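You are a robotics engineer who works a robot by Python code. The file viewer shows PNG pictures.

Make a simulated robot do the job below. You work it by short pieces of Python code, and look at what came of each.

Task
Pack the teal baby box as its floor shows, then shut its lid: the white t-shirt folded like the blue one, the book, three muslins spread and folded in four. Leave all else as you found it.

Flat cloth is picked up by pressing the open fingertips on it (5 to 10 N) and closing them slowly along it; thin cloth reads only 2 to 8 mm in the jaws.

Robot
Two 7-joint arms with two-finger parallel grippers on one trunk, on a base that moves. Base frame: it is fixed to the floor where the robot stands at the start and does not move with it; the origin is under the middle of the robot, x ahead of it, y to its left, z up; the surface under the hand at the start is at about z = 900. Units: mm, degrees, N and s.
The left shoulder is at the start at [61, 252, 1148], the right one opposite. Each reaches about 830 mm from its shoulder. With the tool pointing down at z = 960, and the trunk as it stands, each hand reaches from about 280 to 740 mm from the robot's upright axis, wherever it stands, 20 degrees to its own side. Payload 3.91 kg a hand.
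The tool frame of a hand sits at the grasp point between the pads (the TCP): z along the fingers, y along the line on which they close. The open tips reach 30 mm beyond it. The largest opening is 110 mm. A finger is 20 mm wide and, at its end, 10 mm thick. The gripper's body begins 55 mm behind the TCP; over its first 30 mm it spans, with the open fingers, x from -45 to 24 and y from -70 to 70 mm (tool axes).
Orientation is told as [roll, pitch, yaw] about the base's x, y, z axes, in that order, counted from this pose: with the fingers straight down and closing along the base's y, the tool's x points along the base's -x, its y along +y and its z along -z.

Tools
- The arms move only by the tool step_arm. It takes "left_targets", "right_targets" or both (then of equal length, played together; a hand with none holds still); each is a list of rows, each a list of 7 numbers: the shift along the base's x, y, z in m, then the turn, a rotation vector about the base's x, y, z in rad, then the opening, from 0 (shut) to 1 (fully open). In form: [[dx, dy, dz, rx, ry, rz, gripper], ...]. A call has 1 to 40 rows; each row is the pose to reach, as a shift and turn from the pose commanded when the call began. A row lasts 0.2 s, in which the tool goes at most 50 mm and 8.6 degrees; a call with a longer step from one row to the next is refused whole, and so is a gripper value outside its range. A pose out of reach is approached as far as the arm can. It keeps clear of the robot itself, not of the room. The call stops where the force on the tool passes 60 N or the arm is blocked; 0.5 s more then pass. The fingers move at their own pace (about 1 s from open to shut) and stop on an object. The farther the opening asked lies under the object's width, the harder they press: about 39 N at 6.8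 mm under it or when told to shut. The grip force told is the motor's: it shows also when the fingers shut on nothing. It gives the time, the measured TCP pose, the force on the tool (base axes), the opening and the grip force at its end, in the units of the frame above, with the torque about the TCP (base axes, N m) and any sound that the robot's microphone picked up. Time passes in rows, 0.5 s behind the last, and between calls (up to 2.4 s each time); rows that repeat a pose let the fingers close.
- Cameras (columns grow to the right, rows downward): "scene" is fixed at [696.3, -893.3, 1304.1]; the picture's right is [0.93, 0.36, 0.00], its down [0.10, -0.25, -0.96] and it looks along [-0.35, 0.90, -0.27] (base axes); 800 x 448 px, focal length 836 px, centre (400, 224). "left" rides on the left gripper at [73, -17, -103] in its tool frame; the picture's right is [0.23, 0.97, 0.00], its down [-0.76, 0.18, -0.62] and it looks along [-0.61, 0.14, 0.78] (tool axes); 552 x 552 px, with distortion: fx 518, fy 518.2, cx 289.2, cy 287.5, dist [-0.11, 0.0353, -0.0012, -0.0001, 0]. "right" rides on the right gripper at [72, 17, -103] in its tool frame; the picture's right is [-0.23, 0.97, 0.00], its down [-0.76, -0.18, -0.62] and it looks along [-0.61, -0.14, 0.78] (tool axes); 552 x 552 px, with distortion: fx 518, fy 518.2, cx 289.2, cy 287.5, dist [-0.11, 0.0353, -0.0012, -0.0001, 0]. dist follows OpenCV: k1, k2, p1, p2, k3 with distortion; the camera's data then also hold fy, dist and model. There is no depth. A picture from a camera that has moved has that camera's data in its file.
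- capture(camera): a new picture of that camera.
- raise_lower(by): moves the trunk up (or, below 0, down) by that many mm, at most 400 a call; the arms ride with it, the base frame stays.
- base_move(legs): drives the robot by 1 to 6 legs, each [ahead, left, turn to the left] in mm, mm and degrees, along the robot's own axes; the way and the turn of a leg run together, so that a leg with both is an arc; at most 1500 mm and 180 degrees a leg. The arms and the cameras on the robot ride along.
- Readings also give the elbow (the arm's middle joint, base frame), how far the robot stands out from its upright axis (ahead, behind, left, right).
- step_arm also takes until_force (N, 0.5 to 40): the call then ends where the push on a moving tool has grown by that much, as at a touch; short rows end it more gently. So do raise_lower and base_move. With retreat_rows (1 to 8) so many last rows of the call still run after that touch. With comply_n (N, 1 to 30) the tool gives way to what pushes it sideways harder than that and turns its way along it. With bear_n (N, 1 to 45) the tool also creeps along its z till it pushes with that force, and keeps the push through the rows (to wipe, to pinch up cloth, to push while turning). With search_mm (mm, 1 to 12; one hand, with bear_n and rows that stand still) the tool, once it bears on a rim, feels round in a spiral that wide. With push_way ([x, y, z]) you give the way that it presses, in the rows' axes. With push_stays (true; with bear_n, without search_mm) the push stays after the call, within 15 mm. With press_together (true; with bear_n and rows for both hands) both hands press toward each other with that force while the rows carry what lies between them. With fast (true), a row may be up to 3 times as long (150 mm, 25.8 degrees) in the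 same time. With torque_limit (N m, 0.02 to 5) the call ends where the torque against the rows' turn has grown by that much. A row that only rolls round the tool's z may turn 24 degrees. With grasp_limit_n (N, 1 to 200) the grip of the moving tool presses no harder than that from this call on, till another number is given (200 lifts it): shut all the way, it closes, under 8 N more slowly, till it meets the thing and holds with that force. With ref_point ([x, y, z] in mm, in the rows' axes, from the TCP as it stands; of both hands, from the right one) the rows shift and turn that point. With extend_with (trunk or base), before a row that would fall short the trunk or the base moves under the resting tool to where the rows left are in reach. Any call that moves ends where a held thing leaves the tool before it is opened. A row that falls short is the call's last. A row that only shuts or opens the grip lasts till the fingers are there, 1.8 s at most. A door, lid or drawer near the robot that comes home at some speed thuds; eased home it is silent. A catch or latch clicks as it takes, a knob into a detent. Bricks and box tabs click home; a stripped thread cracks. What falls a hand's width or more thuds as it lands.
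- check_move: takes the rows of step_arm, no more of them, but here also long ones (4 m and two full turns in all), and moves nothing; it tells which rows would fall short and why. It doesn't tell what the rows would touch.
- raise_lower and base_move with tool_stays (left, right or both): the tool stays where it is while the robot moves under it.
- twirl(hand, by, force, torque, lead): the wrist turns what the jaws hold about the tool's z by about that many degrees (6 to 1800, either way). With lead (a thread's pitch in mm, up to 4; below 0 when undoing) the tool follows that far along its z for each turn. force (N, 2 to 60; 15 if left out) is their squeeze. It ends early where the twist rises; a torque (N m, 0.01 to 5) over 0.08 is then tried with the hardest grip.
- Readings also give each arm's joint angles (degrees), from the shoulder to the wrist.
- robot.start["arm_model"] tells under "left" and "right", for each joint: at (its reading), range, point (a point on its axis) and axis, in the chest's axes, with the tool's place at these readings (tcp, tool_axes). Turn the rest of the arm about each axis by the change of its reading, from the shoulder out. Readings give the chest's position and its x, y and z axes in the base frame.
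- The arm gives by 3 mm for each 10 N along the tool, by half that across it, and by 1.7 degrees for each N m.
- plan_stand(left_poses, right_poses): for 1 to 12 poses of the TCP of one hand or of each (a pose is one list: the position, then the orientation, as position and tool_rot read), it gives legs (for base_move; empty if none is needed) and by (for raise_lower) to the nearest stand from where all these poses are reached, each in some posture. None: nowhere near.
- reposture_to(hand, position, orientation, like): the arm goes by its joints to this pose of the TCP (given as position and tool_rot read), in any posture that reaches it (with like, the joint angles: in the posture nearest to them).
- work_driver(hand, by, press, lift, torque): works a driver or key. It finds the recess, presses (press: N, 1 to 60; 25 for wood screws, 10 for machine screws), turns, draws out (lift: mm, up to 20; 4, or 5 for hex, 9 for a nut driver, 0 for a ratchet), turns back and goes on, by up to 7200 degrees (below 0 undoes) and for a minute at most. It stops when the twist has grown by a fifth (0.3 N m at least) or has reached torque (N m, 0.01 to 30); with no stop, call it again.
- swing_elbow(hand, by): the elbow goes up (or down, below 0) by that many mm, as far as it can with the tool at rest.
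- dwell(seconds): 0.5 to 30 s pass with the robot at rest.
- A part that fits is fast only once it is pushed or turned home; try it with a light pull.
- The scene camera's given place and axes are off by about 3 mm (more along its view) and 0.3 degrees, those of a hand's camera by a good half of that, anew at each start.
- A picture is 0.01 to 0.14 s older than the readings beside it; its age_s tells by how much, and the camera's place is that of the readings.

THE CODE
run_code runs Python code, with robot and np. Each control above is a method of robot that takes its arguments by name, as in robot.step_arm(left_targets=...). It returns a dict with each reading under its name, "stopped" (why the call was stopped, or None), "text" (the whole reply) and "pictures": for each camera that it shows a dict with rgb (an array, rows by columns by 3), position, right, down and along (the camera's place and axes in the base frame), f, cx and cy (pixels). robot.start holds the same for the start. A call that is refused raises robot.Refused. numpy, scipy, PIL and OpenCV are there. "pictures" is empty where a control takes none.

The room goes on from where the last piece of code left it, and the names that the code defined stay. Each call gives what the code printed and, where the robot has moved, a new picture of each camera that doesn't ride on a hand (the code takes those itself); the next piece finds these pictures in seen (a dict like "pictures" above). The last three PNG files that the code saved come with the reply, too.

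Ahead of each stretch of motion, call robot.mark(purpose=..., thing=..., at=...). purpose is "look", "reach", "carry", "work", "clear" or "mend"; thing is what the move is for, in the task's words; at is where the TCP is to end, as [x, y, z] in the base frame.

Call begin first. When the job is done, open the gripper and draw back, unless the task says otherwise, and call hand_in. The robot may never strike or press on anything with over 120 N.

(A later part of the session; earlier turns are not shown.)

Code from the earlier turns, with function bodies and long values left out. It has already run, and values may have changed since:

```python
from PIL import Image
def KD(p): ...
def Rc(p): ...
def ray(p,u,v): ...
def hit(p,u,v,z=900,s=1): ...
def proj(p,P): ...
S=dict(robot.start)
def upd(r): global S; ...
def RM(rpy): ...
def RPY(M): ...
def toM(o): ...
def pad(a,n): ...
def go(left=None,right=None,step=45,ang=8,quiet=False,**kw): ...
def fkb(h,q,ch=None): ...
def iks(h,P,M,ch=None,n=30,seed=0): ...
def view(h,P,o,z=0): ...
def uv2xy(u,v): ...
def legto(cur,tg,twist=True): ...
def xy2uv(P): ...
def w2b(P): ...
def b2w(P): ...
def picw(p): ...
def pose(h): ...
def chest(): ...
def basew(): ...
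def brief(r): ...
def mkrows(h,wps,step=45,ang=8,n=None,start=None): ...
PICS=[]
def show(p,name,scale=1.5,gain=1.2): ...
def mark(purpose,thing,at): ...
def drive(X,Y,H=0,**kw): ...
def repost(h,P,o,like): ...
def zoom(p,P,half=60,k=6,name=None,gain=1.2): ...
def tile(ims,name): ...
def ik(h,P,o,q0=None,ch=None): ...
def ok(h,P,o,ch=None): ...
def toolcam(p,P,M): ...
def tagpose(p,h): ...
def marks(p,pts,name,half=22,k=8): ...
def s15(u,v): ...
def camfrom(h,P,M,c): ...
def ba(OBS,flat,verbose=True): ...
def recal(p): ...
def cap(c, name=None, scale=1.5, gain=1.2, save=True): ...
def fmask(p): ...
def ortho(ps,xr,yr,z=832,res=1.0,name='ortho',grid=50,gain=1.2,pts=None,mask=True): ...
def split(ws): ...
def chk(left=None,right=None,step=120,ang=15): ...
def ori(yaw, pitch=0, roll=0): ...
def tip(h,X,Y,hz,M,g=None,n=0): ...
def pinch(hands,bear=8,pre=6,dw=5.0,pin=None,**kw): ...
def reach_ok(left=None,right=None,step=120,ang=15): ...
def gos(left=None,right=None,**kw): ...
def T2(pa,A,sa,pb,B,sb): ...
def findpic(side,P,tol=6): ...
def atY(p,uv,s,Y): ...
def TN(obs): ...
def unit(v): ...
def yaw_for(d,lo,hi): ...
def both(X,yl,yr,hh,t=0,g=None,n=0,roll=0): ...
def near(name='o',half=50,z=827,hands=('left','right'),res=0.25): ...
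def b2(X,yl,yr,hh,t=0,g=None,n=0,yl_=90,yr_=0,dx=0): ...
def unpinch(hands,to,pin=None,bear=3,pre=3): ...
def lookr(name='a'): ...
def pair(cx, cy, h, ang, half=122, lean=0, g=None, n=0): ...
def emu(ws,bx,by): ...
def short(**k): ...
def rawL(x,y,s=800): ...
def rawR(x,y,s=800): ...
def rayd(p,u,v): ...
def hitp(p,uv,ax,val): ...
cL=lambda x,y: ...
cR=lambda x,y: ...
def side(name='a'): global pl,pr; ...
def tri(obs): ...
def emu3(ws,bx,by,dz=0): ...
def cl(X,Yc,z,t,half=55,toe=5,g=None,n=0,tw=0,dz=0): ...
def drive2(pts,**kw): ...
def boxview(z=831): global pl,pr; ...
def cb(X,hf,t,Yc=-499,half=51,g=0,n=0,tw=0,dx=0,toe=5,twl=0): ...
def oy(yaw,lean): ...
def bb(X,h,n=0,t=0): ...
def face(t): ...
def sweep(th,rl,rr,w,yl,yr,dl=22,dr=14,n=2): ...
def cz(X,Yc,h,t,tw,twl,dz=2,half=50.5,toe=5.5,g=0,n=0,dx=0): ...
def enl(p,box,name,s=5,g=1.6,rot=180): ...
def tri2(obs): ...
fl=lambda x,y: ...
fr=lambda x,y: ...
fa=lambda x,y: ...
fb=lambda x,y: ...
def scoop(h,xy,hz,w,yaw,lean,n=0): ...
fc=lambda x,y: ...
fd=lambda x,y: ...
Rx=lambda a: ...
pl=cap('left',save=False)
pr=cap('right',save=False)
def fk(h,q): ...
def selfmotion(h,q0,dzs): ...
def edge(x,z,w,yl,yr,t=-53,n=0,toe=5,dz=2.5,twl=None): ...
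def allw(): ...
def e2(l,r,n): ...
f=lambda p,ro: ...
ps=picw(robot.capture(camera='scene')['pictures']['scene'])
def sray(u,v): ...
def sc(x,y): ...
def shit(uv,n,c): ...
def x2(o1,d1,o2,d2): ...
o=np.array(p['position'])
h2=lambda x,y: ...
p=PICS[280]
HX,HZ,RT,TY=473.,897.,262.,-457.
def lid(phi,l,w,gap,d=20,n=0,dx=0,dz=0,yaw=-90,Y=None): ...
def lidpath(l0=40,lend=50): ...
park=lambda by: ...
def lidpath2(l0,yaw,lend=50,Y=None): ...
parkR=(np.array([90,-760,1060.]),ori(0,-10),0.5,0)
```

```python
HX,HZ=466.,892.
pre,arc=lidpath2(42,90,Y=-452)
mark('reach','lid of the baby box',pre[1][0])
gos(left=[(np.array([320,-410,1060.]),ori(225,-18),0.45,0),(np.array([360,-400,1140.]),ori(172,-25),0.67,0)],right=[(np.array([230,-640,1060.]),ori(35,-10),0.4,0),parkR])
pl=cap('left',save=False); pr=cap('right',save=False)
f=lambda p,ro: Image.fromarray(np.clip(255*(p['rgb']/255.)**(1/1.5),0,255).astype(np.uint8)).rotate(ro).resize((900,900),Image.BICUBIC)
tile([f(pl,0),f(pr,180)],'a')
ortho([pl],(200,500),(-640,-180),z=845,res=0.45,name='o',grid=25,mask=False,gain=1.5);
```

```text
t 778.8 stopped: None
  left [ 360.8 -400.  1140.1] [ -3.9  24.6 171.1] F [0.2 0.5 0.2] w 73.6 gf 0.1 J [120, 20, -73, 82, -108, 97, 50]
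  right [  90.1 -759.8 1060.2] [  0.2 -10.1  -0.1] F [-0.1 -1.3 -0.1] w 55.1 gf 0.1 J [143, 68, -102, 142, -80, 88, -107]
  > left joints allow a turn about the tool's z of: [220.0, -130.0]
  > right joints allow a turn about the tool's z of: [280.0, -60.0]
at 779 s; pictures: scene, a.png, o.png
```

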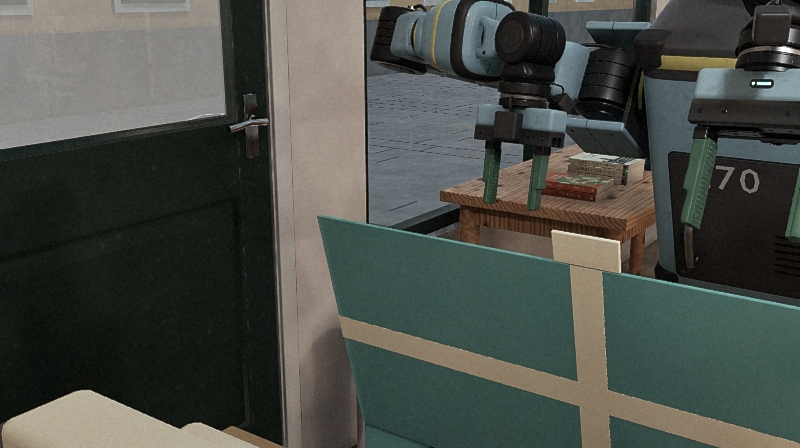

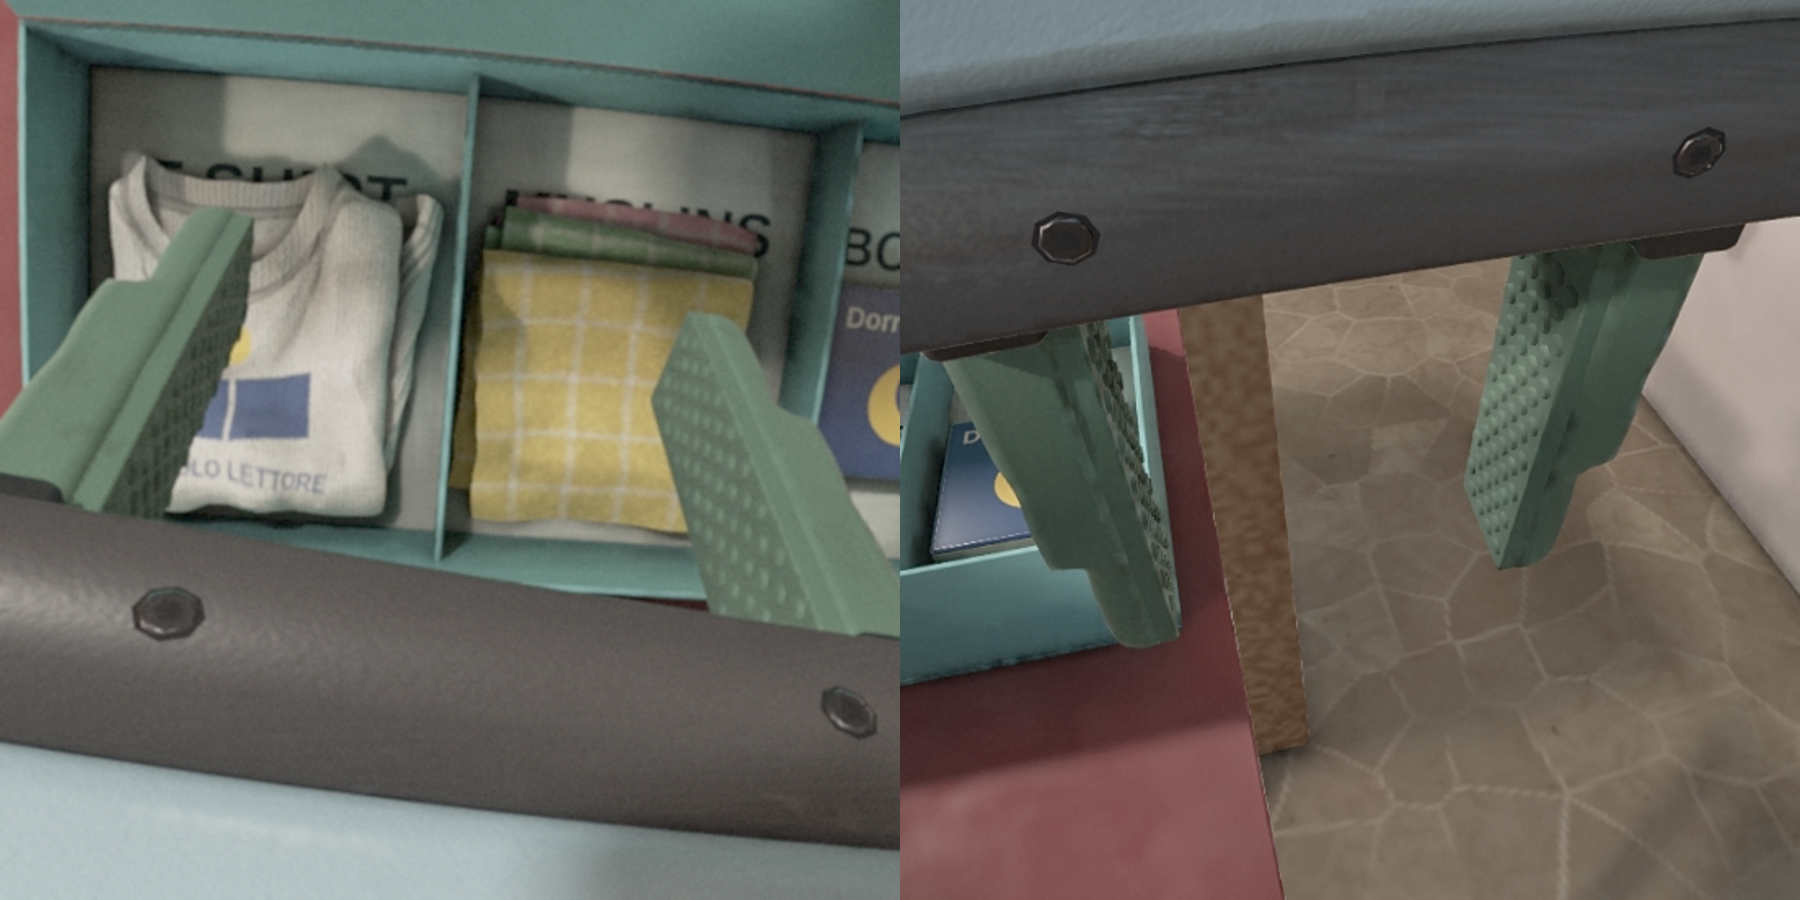

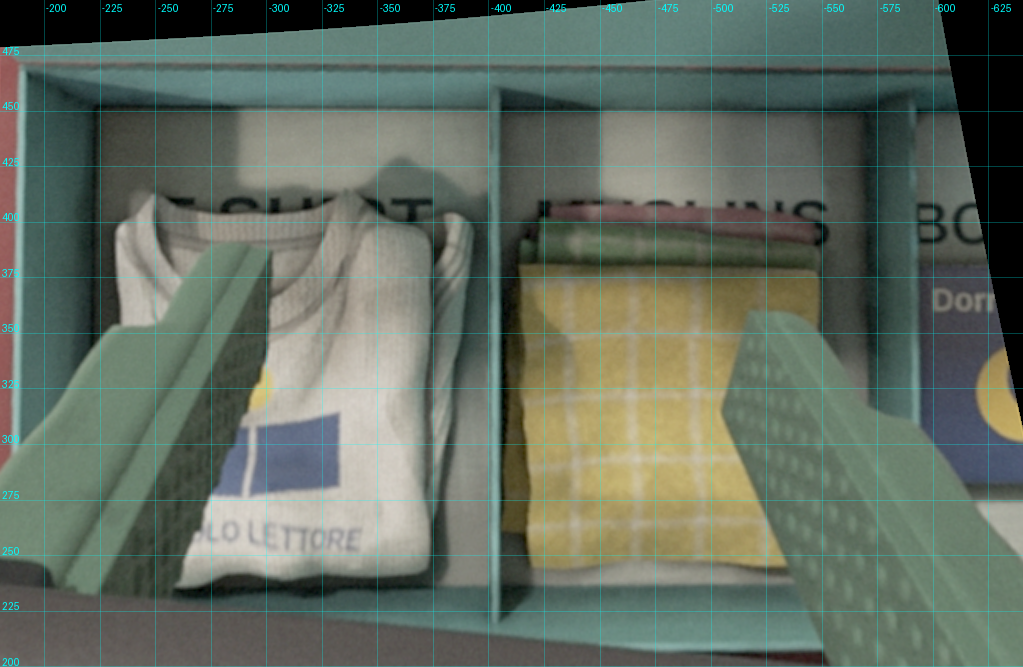

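```python
pre0=lid(108,42,74,12,d=-30,yaw=90,Y=-452)
gos(left=[(np.array([430,-430,1195.]),ori(125,-36),0.67,0),pre0],step=35)
def lidview():
    global pl,ps
    pl=cap('left',save=False); ps=picw(robot.capture(camera='scene')['pictures']['scene'])
    f=lambda p,ro: Image.fromarray(np.clip(255*(p['rgb']/255.)**(1/1.3),0,255).astype(np.uint8)).rotate(ro).resize((1104,1104),Image.BICUBIC)
    f(pl,0).save('a.png')
    Image.fromarray(ps['rgb']).crop((450,100,750,340)).resize((1200,960),Image.BICUBIC).save('b.png')
lidview()
```

```text
t 781.7 stopped: None
  left [ 488.1 -452.1 1169. ] [-41.9  -0.1  90.1] F [0.4 0.4 0.1] w 73.6 gf 0.0 J [126, 2, -84, 47, -115, 73, -42]
  right [  90.5 -759.8 1060.1] [  0.1 -10.   -0. ] F [-0.2 -1.1 -0.1] w 55.1 gf 0.1 J [143, 68, -102, 142, -80, 88, -107]
  > left joints allow a turn about the tool's z of: [130.0, -230.0]
at 782 s; pictures: scene, a.png, b.png
```

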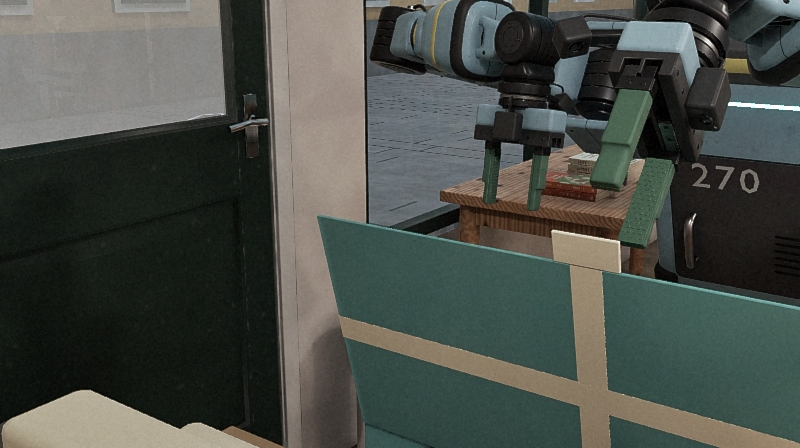

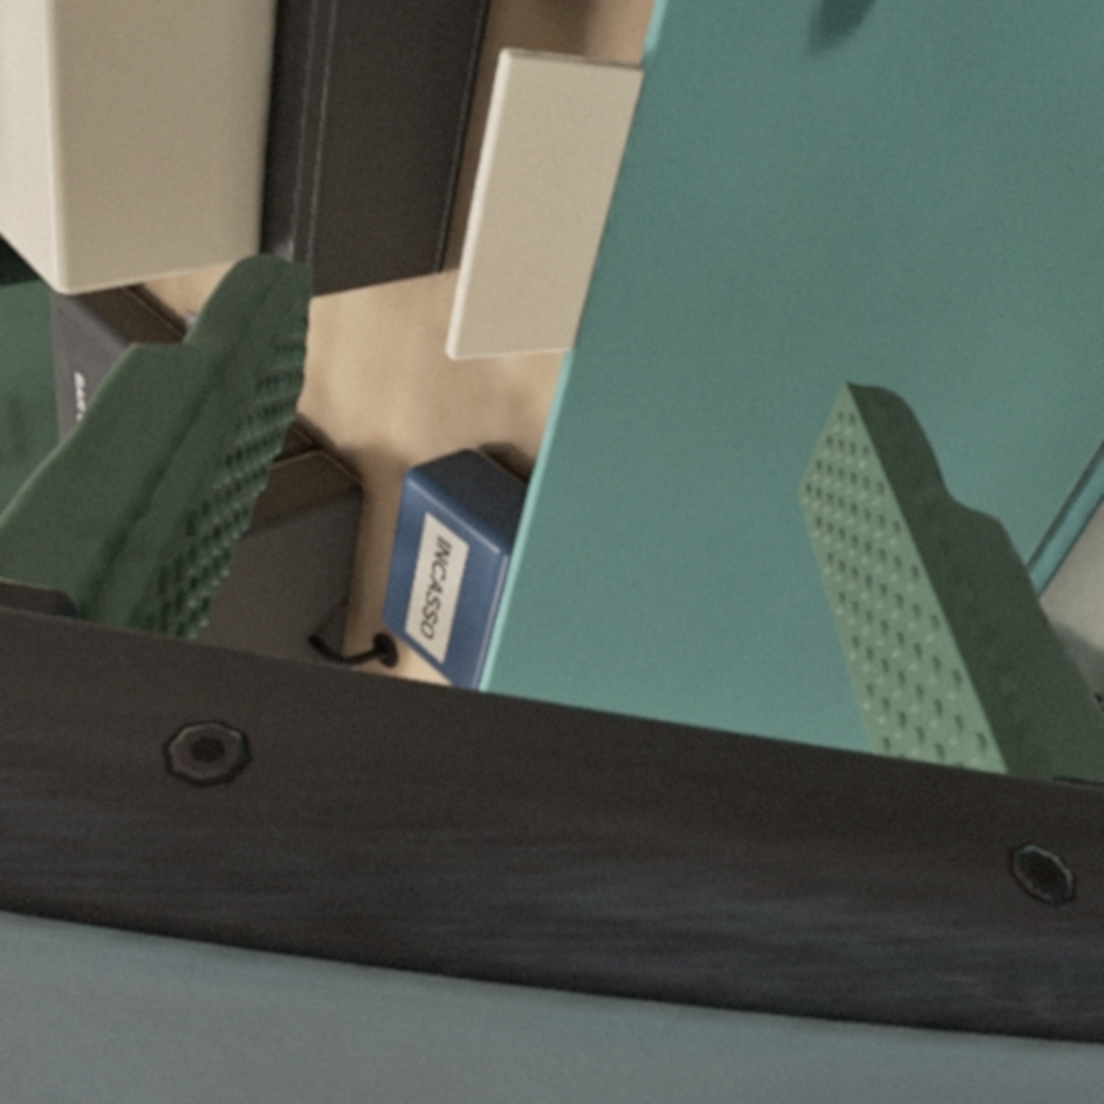

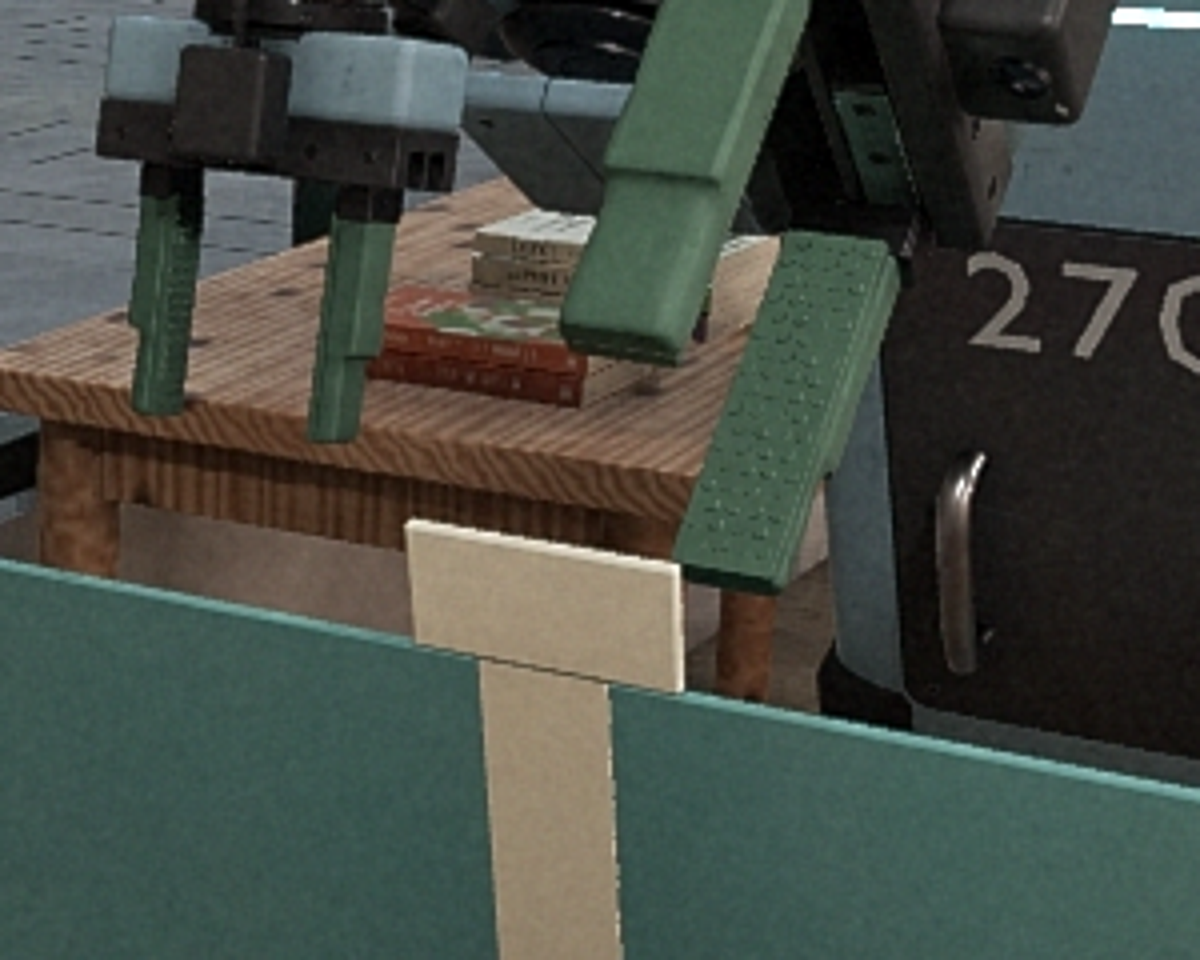

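```python
s4=lambda x,y:((x+.5)/4-.5+450,(y+.5)/4-.5+100)
o=np.array(pl['position']); print(o)
def sproj(P):
    c=np.array(P)-np.array(ps['position']); u=400+836*(c@ps['right'])/(c@ps['along']); v=224+836*(c@ps['down'])/(c@ps['along'])
    return round((u-450+.5)*4-.5),round((v-100+.5)*4-.5)
P,M=pose('left'); w=S['left_width']
for sy in (1,-1):
    for sx in (1,-1):
        q=P+M@np.array([sx*10,sy*w/2,30]); print(sy,sx,q.round(1),sproj(q),((proj(pl,q)[0]+.5)*2-.5).round(0))
for nm,s_,l_ in (('top R',(407,522),(507,50)),('top L',(678,565),(452,356)),('base R',(416,640),(643,68)),('base L',(683,690),(572,349))):
    print(nm,x2(*sray(*s4(*s_)),o,rayd(pl,*h2(*l_))))
print('hinge',[hitp(pl,h2(1065,510),2,z) for z in (888,892,896)])
print('hinge prev',[hitp(PICS[-3],((x+.5)*552/900-.5,(y+.5)*552/900-.5),2,z) for x,y in ((480,58),(880,100)) for z in (888,892,896)])
```

```text
[ 430.19815735 -525.56573861 1251.90796105]
1 1 [ 480.7 -462.  1122.1] (671, 568) [831. 377.]
1 -1 [ 480.7 -442.  1122.1] (775, 587) [784. 488.]
-1 1 [ 535.5 -462.  1171.2] (570, 369) [313. 266.]
-1 -1 [ 535.5 -442.  1171.3] (682, 385) [304. 393.]
top R (array([ 537.5, -489.2, 1139.7]), np.float64(1.2))
top L (array([ 536.9, -439.6, 1140.4]), np.float64(0.3))
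base R (array([ 531.4, -488.6, 1116.1]), np.float64(2.2))
base L (array([ 530.8, -438.8, 1116.6]), np.float64(1.3))
hinge [array([ 468.5, -351. ,  888. ]), array([ 468.1, -352.9,  892. ]), array([ 467.7, -354.8,  896. ])]
hinge prev [array([ 459.2, -404.1,  888. ]), array([ 458.4, -404.1,  892. ]), array([ 457.6, -404.1,  896. ]), array([ 460.7, -577.3,  888. ]), array([ 459.8, -575.4,  892. ]), array([ 459. , -573.5,  896. ])]
at 782 s; pictures: none, as the robot has not moved
```

```python
HX,HZ,RT=464.,891.,259.5
kk=dict(yaw=90,Y=-461)
L0=[lid(106.4,42,74,9,d=-5,**kk),lid(106.4,42,72,8,d=21,**kk)]
L1=[lid(106.4,42,64,2,21,n=2,**kk),lid(103,39,54,2,21,n=2,**kk),lid(99,34,42,2,21,n=2,**kk),lid(93,28,28,2,21,n=3,**kk),lid(86,23,18,3,20,n=3,**kk),lid(78,21,14,6,20,n=3,**kk)]
print(reach_ok(L0+L1,None,15,6))
gos(left=L0,step=20,quiet=True)
mark('work','lid of the baby box',lid(0,50,28,25,17,**kk)[0])
gos(left=L1,step=14)
lidview()
```

```text
True
t 786.6 stopped: None
  left [ 405.4 -460.8 1154.1] [-21.2   0.5  89.7] F [0.5 0.3 0. ] w 15.5 gf 0.0 J [126, 4, -79, 55, -102, 92, -40]
  right [  90.2 -759.8 1059.9] [  0.1 -10.   -0. ] F [-0.  -1.1  0.2] w 55.1 gf 0.0 J [143, 68, -102, 142, -80, 88, -107]
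  > left joints allow a turn about the tool's z of: [130.0, -220.0]
at 787 s; pictures: scene, a.png, b.png
```

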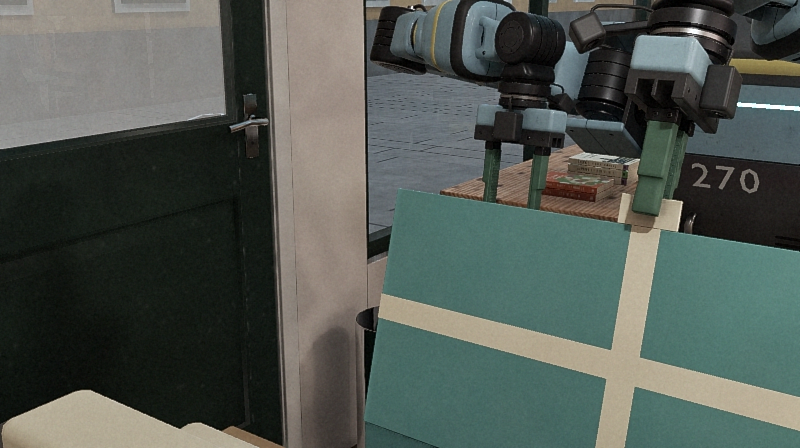

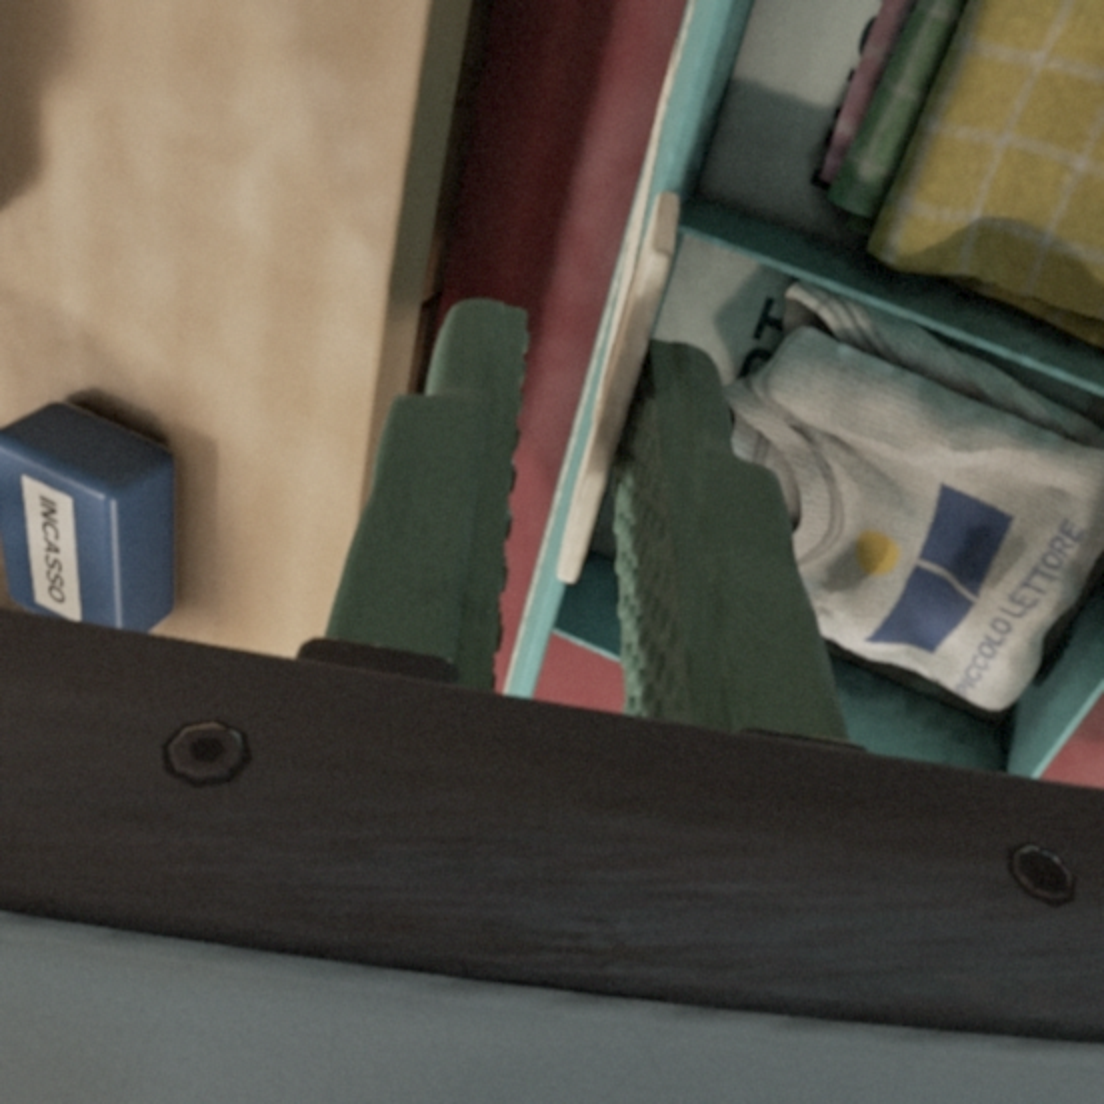

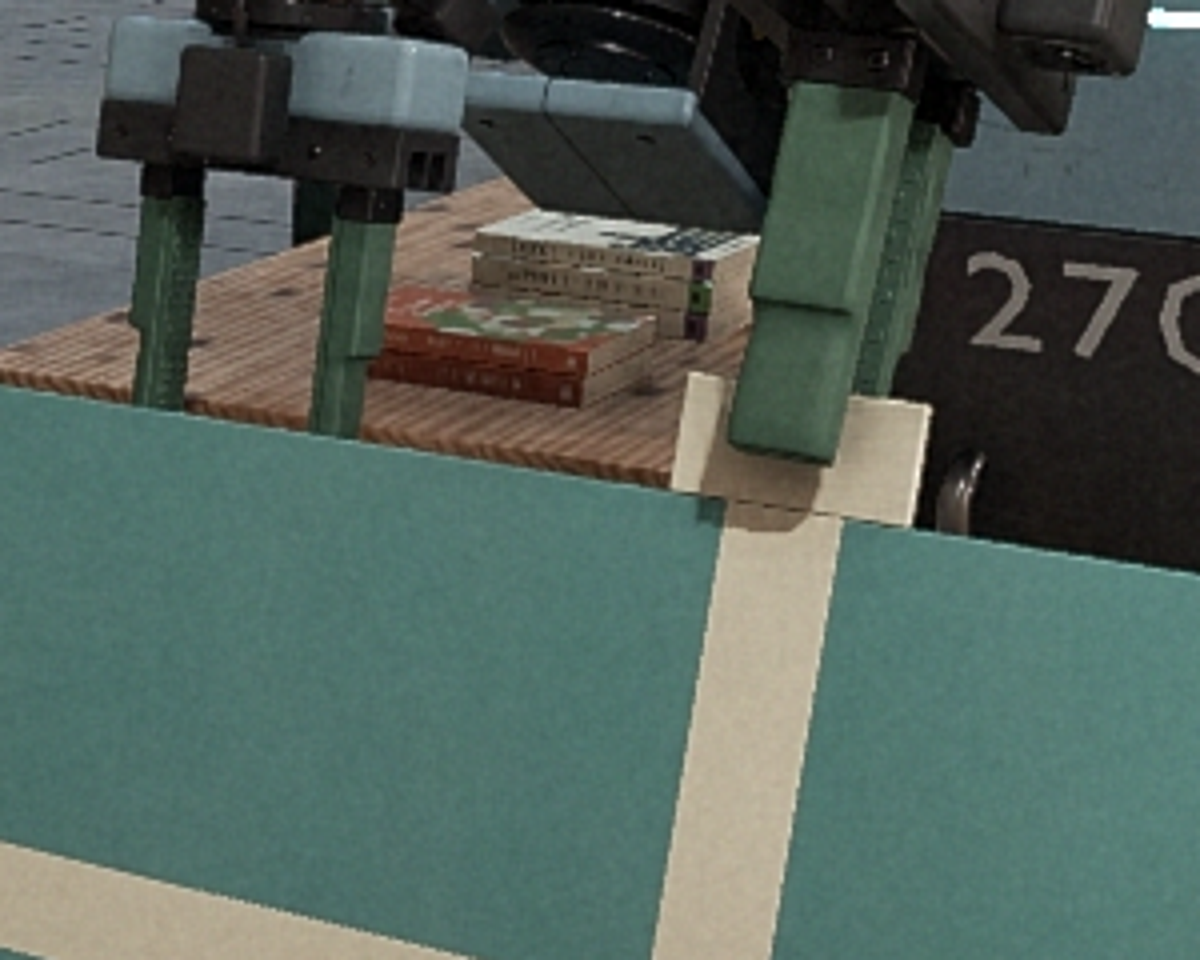

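```python
o=np.array(pl['position']); P,M=pose('left')
for nm,s_,l_ in (('top R',(692,373),(660,254)),('top L',(930,405),(568,578))):
    q,e=x2(*sray(*s4(*s_)),o,rayd(pl,*h2(*l_))); t=M.T@(q-P); print(nm,q,e,'tool',t.round(1),'depth',round(30-t[2],1),'R',np.hypot(q[0]-HX,q[2]-HZ).round(1),np.degrees(np.arctan2(q[2]-HZ,HX-q[0])).round(1))
w=S['left_width']
for sy in (-1,):
    for sx in (1,-1):
        q=P+M@np.array([sx*10,sy*w/2,30]); print(sy,sx,q.round(1),sproj(q),((proj(pl,q)[0]+.5)*2-.5).round(0))
```

```text
top R [ 404.  -489.5 1141.1] 0.2 tool [28.6  6.  11.9] depth 18.1 R 257.2 76.5
top L [ 403.9 -440.1 1141.2] 0.7 tool [-20.8   6.1  11.3] depth 18.7 R 257.3 76.5
-1 1 [ 423.4 -471.1 1129. ] (739, 462) [521. 306.]
-1 -1 [ 423.5 -451.1 1128.8] (836, 478) [495. 428.]
at 787 s; pictures: none, as the robot has not moved
```

```python
HX,HZ,RT=464.,889.5,259.
L2=[lid(70,24,13,8,20,**kk),lid(62,29,13,9,20,**kk),lid(54,35,13,10,20,**kk),lid(46,41,13,10,20,**kk),lid(38,45,14,11,20,**kk),lid(30,48,16,13,20,**kk),lid(22,50,19,16,19,**kk),lid(14,50,22,19,19,**kk)]
gos(left=L2,step=18)
pl=cap('left',save=False); pr=cap('right',save=False); ps=picw(robot.capture(camera='scene')['pictures']['scene'])
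show(pl,'a',2.0,1.3)
```

```text
t 791.1 stopped: None
  left [ 209.1 -461.4  964.3] [-50.   0.  90.] F [-0.5  0.2 -0.3] w 22.6 gf 0.1 J [112, 17, -103, 125, -146, 97, 20]
  right [  90.2 -759.6 1060. ] [  0.1 -10.1  -0. ] F [-0.  -1.1  0.2] w 55.1 gf 0.1 J [143, 68, -102, 142, -80, 88, -107]
  > left joints allow a turn about the tool's z of: [190.0, -170.0]
at 791 s; pictures: scene, a.png
```

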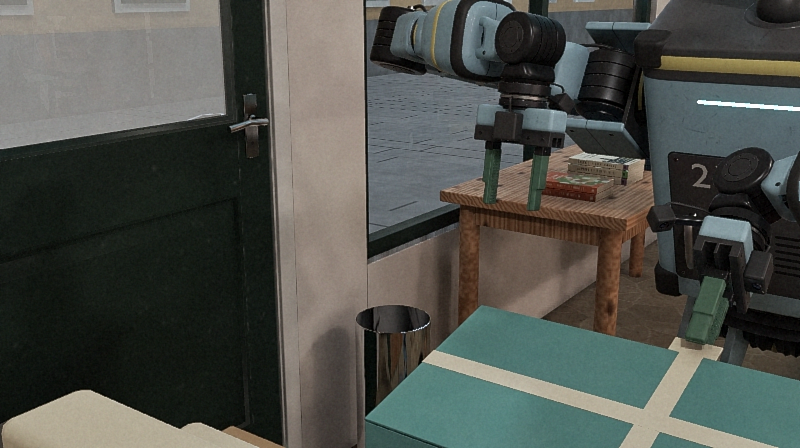

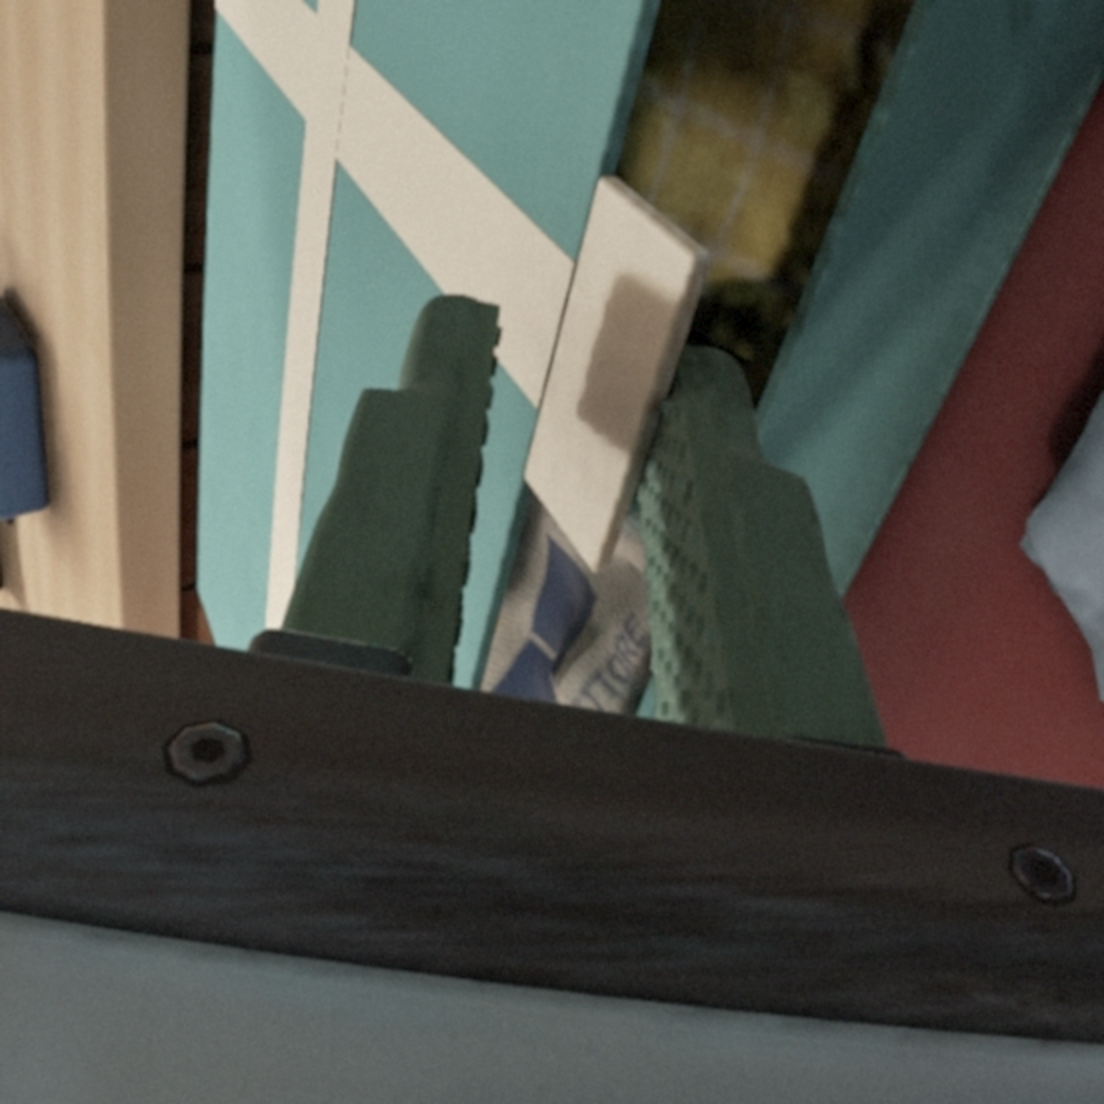

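```python
P,M=pose('left'); o=np.array(pl['position'])
for nm,l_,Y in (('tip R',(697,256),-489.5),('tip L',(594,572),-440.1),('base R',(601,178),-489.5),('base L',(525,478),-440.1)):
    q=hitp(pl,h2(*l_),1,Y); t=M.T@(q-P); print(nm,q,'tool',t.round(1),'depth',round(30-t[2],1),'R',np.hypot(q[0]-HX,q[2]-HZ).round(1),np.degrees(np.arctan2(q[2]-HZ,HX-q[0])).round(1))
print('rim',[hitp(pl,h2(*q),2,z) for q in ((915,5),(770,385)) for z in (886,890,894)])
print('foot',[hitp(pl,h2(*q),2,z) for q in ((1100,85),(850,590)) for z in (816,820,824)])
for ph in (8,4,0,-1.5):
    p_,M_,g_,_=lid(ph,50,28,25,18,**kk); M_=toM(M_)
    print(ph,p_.round(1),'low tip',(p_+M_@np.array([0,14,30])).round(1),'low tip back',(p_+M_@np.array([0,24,28])).round(1),'body',(p_+M_@np.array([0,70,-55])).round(1))
```

```text
tip R [ 215.2 -489.5  946.5] tool [28.1  9.7 16.1] depth 13.9 R 255.2 12.9
tip L [ 215.  -440.1  947.5] tool [-21.3   9.1  15.3] depth 14.7 R 255.7 13.1
base R [ 237.4 -489.5  943. ] tool [28.1 -1.9 35.4] depth -5.4 R 232.8 13.3
base L [ 237.8 -440.1  943.4] tool [-21.3  -2.4  35.4] depth -5.4 R 232.5 13.4
rim [array([ 238., -515.,  886.]), array([ 235.4, -515.5,  890. ]), array([ 232.9, -516. ,  894. ]), array([ 237.8, -446.4,  886. ]), array([ 235.3, -448.7,  890. ]), array([ 232.7, -451. ,  894. ])]
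foot [array([ 235. , -506.1,  816. ]), array([ 233.3, -506.6,  820. ]), array([ 231.6, -507.1,  824. ]), array([ 233.8, -369.6,  816. ]), array([ 232.2, -372.6,  820. ]), array([ 230.5, -375.5,  824. ])]
8 [ 205.4 -461.   941.7] low tip [ 219.4 -461.   911.7] low tip back [ 211.4 -461.   905.3] body [ 118.3 -461.   923.4]
4 [ 203.5 -461.   923.7] low tip [ 217.5 -461.   893.7] low tip back [ 209.5 -461.   887.3] body [ 116.4 -461.   905.4]
0 [ 202.9 -461.   905.6] low tip [ 216.9 -461.   875.6] low tip back [ 208.9 -461.   869.3] body [ 115.8 -461.   887.4]
-1.5 [ 203.  -461.   898.9] low tip [ 216.9 -461.   868.9] low tip back [ 209.  -461.   862.5] body [ 115.8 -461.   880.6]
at 791 s; pictures: none, as the robot has not moved
```

```python
HX=466.
gos(left=[lid(9,50,26,23,18,**kk),lid(4.5,50,28,25,18,**kk)],step=10,quiet=True)
r=gos(left=[lid(1.5,50,28,25,18,n=3,**kk),lid(-3.5,50,28,25,18,n=8,**kk)],step=10,until_force=4)
print(r['text'][:1500])
pl=cap('left',save=False); show(pl,'a',2.0,1.3)
```

```text
t 795.0 stopped: stopped in row 10 (left hand): the force on the tool changed by as much as was asked; the commanded pose now lies on the row's line, as far along as the tool got
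  left [ 205.  -461.2  900.9] [-50.1   0.   90.1] F [0.4 0.5 1.1] w 28.9 gf 0.3 J [106, 16, -110, 122, -155, 95, 23]
  right [  90.1 -759.6 1059.8] [  0.1 -10.   -0. ] F [ 0.1 -1.2  0.3] w 55.1 gf 0.1 J [143, 68, -102, 142, -80, 88, -107]
  > left joints allow a turn about the tool's z of: [140.0, -160.0]
  > heard: thud
  > stopped in row 10 (left hand): the force on the tool changed by as much as was asked; the commanded pose now lies on the row's line, as far along as the tool got
clock: 795.0
left_position: [699.7, -5.4, 900.9]
left_tool_rot: [-50.1, 0.0, -14.4]
left_force: [0.4, -0.5, 1.1]
left_moment: [0.07, 0.0, -0.07]
left_width: 28.9
left_gripper_force: 0.3
left_joint angles: [106.3, 16.7, -110.1, 122.3, -155.3, 95.1, 23.6]
left_elbow: [996.9, -6.0, 1108.0]
right_position: [439.6, 180.6, 1059.8]
right_tool_rot: [0.1, -10.0, -104.5]
right_force: [-1.2, 0.2, 0.3]
right_moment: [-0.02, -0.16, 0.04]
right_width: 55.1
right_gripper_force: 0.1
right_joint angles: [143.7, 68.6, -102.1, 142.5, -80.7, 88.1, -107.0]
right_elbow: [200.9, 396.9, 1230.8]
left joints allow a turn about the tool's z of: [140.0, -160.0]
trunk travel left (down, up): [-424.0, 90.0]
robot x, y, heading: [782.8, 442.8, -104.4]
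stands out: [500.0, 280.0, 390.0, 620.0]
chest position: [772.4, 404.7, 1171.2]
chest axes: [[-0.2295, -0.8832, -0.409], [0.9679, -0.2514, 0.0], [-0.1028, -0.3958, 0.9125]]
heard: thud
stopped in row 10 (left hand): the force on the tool changed by as much as was asked; the commanded pose now lies on the row's line, as far along as the tool got
at 795 s; pictures: scene, a.png
```

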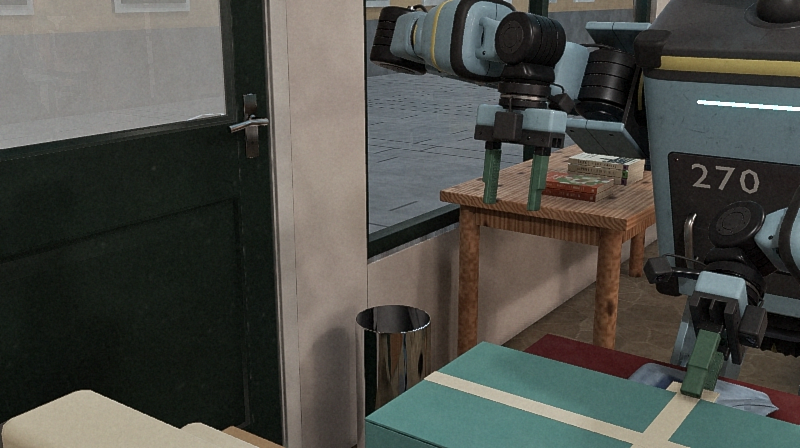

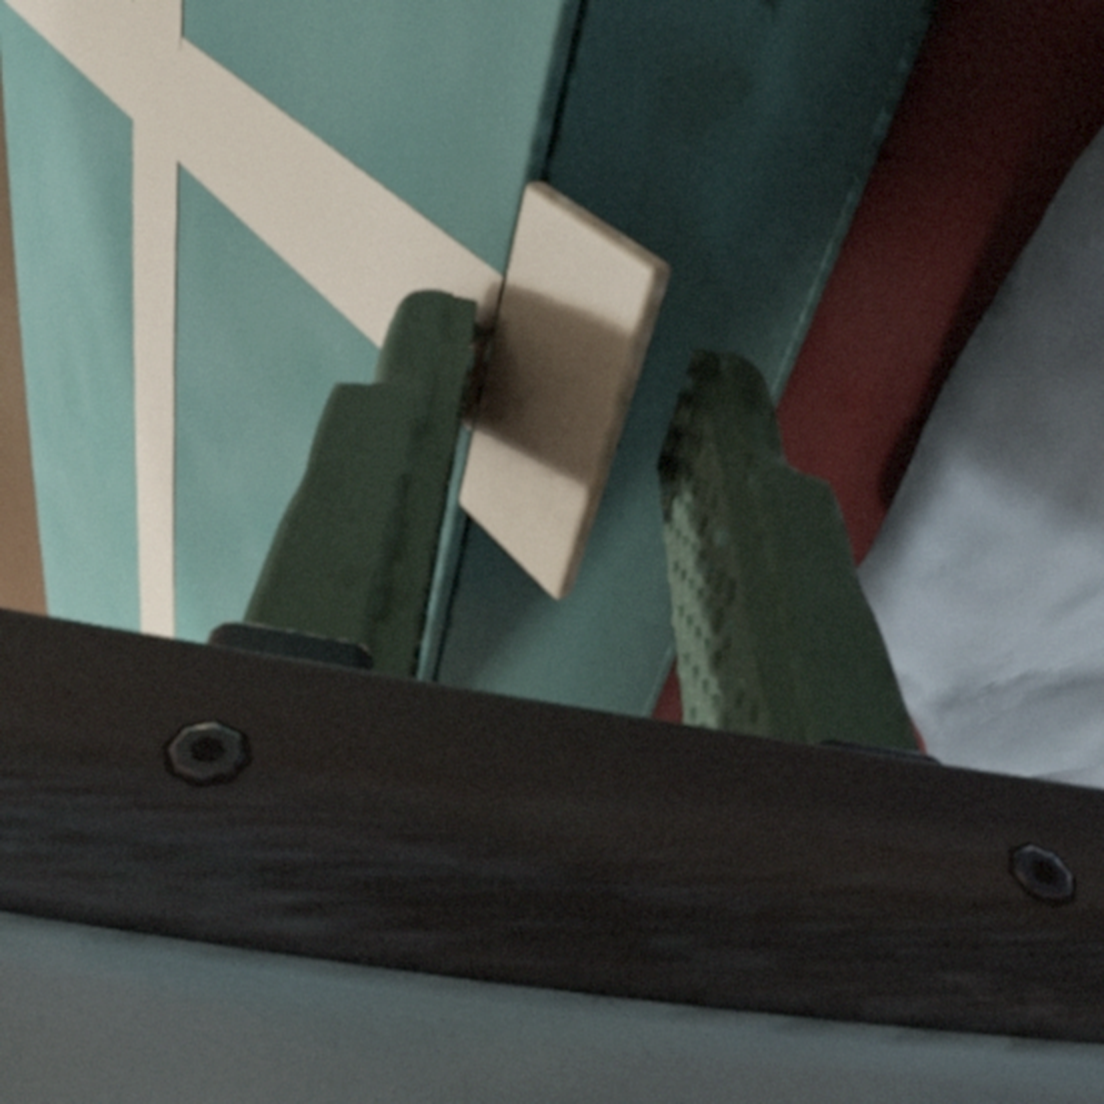

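```python
for nm,l_,Y in (('tip R',(660,264),-489.5),('tip L',(558,598),-440.1),('base R',(529,182),-489.5),('base L',(460,503),-440.1)):
    print(nm,hitp(pl,h2(*l_),1,Y))
P,M=pose('left'); zt=M[:,2]
end=np.array([90,-300,1120.])
mark('clear','lid of the baby box',end)
gos(left=[(P-8*zt+np.array([0,0,1.]),ori(90,-50),0.36,2),(P-45*zt+np.array([0,0,2.]),ori(90,-49),0.5,2),(np.array([130,-400,1030.]),ori(70,-32),0.7,0),(end,ori(0,-8),0.8,0)],step=35)
pl=cap('left',save=False); pr=cap('right',save=False); ps=picw(robot.capture(camera='scene')['pictures']['scene'])
f=lambda p,ro: Image.fromarray(np.clip(255*(p['rgb']/255.)**(1/1.4),0,255).astype(np.uint8)).rotate(ro).resize((900,900),Image.BICUBIC)
tile([f(pl,180),f(pr,180)],'a')
Image.fromarray(ps['rgb']).crop((330,290,800,448)).resize((1410,474),Image.BICUBIC).save('b.png')
```

```text
tip R [ 209.9 -489.5  890.1]
tip L [ 208.4 -440.1  892.7]
base R [ 232.8 -489.5  891.8]
base L [ 231.9 -440.1  893.6]
t 799.0 stopped: None
  left [  89.9 -300.1 1120. ] [ 0.2 -8.1 -0.2] F [0.3 0.5 0.1] w 88.8 gf 0.1 J [141, 51, -87, 135, -69, 94, -95]
  right [  90.3 -759.8 1059.8] [  0.1 -10.   -0. ] F [ 0.1 -1.3  0.1] w 55.1 gf 0.1 J [143, 68, -102, 142, -80, 88, -107]
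  > left joints allow a turn about the tool's z of: [80.0, -270.0]
at 799 s; pictures: scene, a.png, b.png
```

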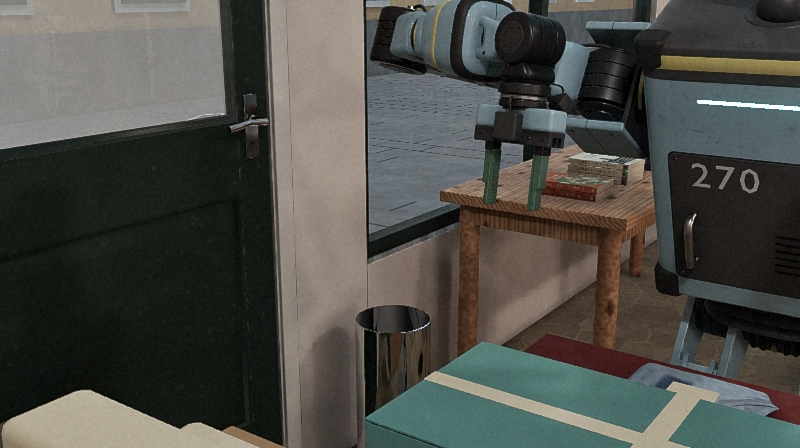

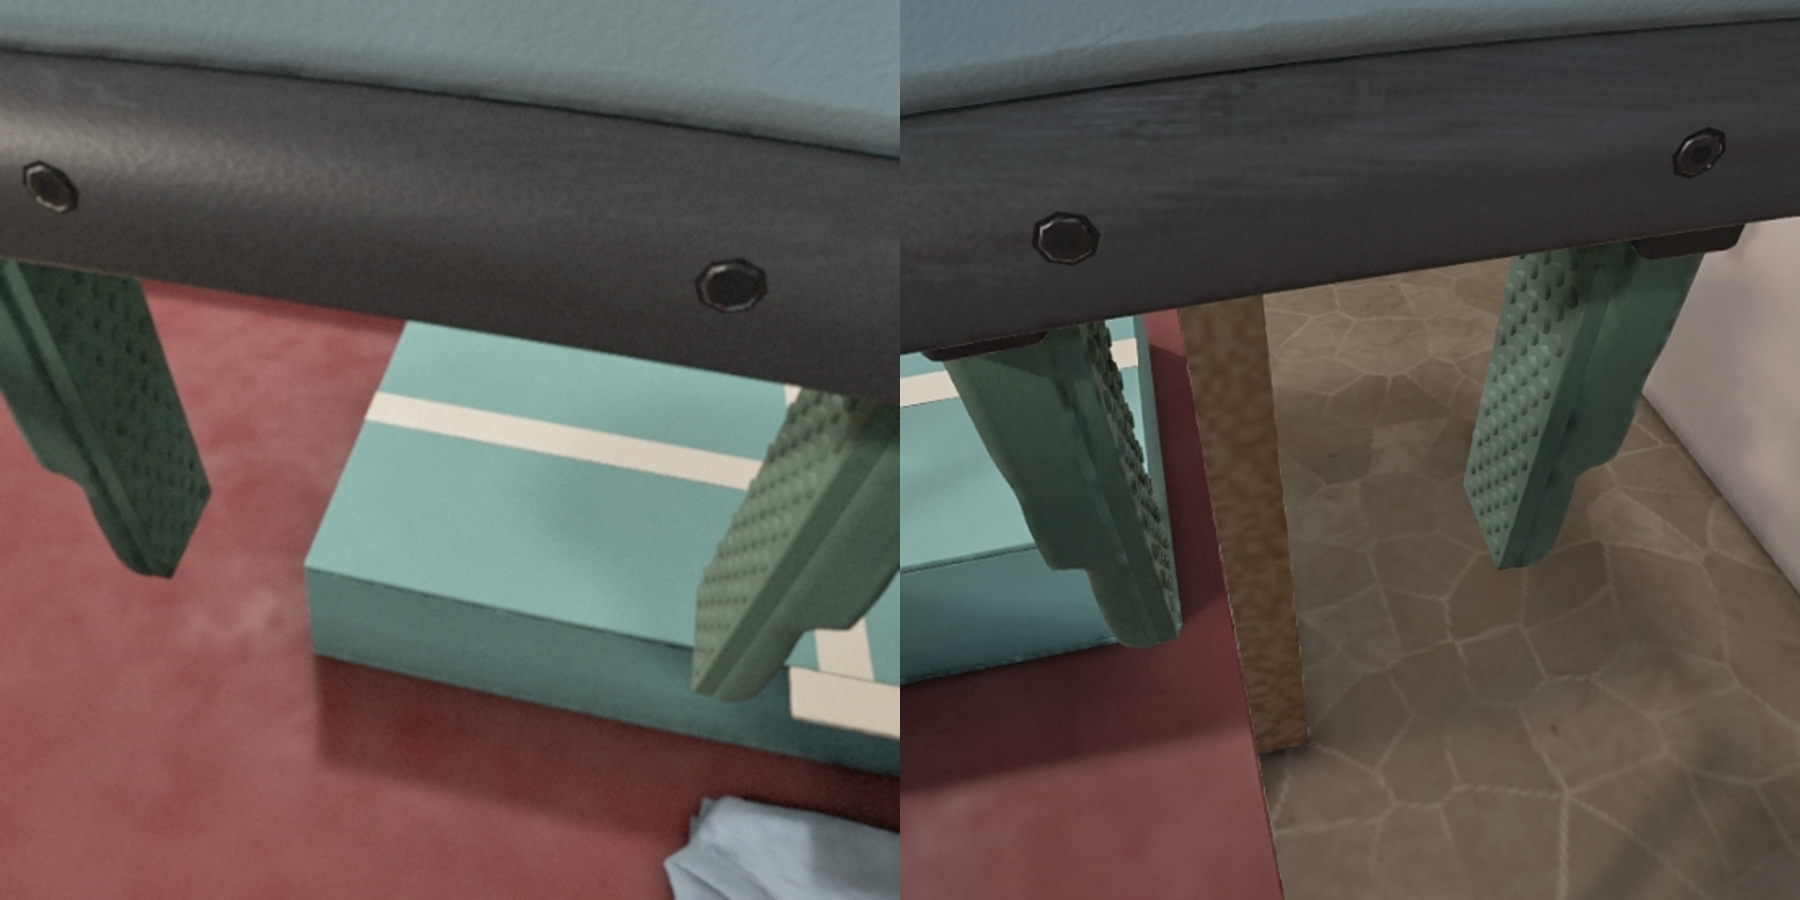

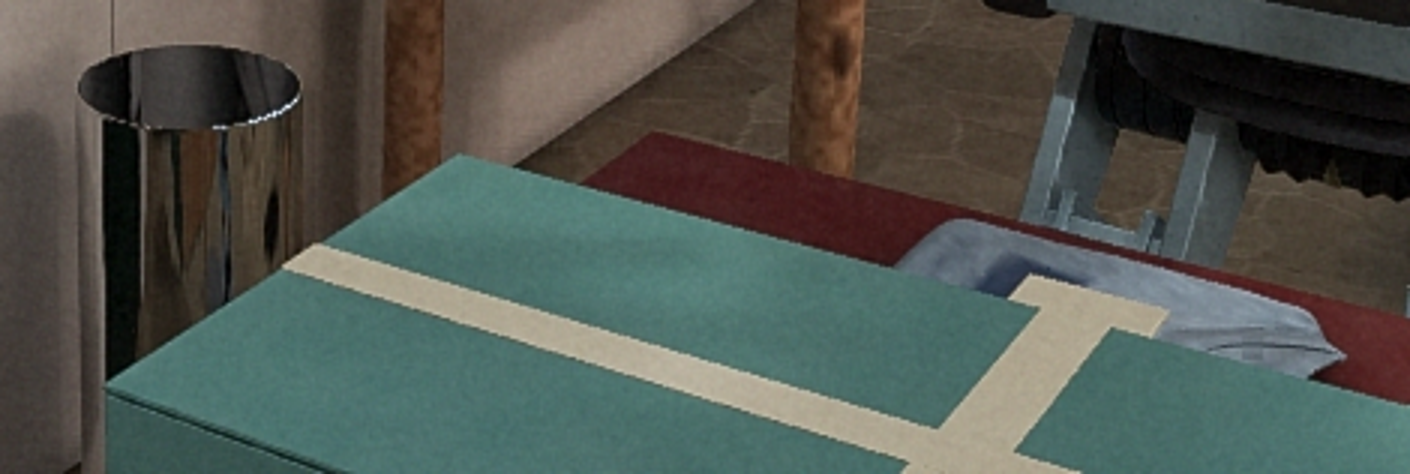

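Request:
hand_in()

```text
Handed in.
```

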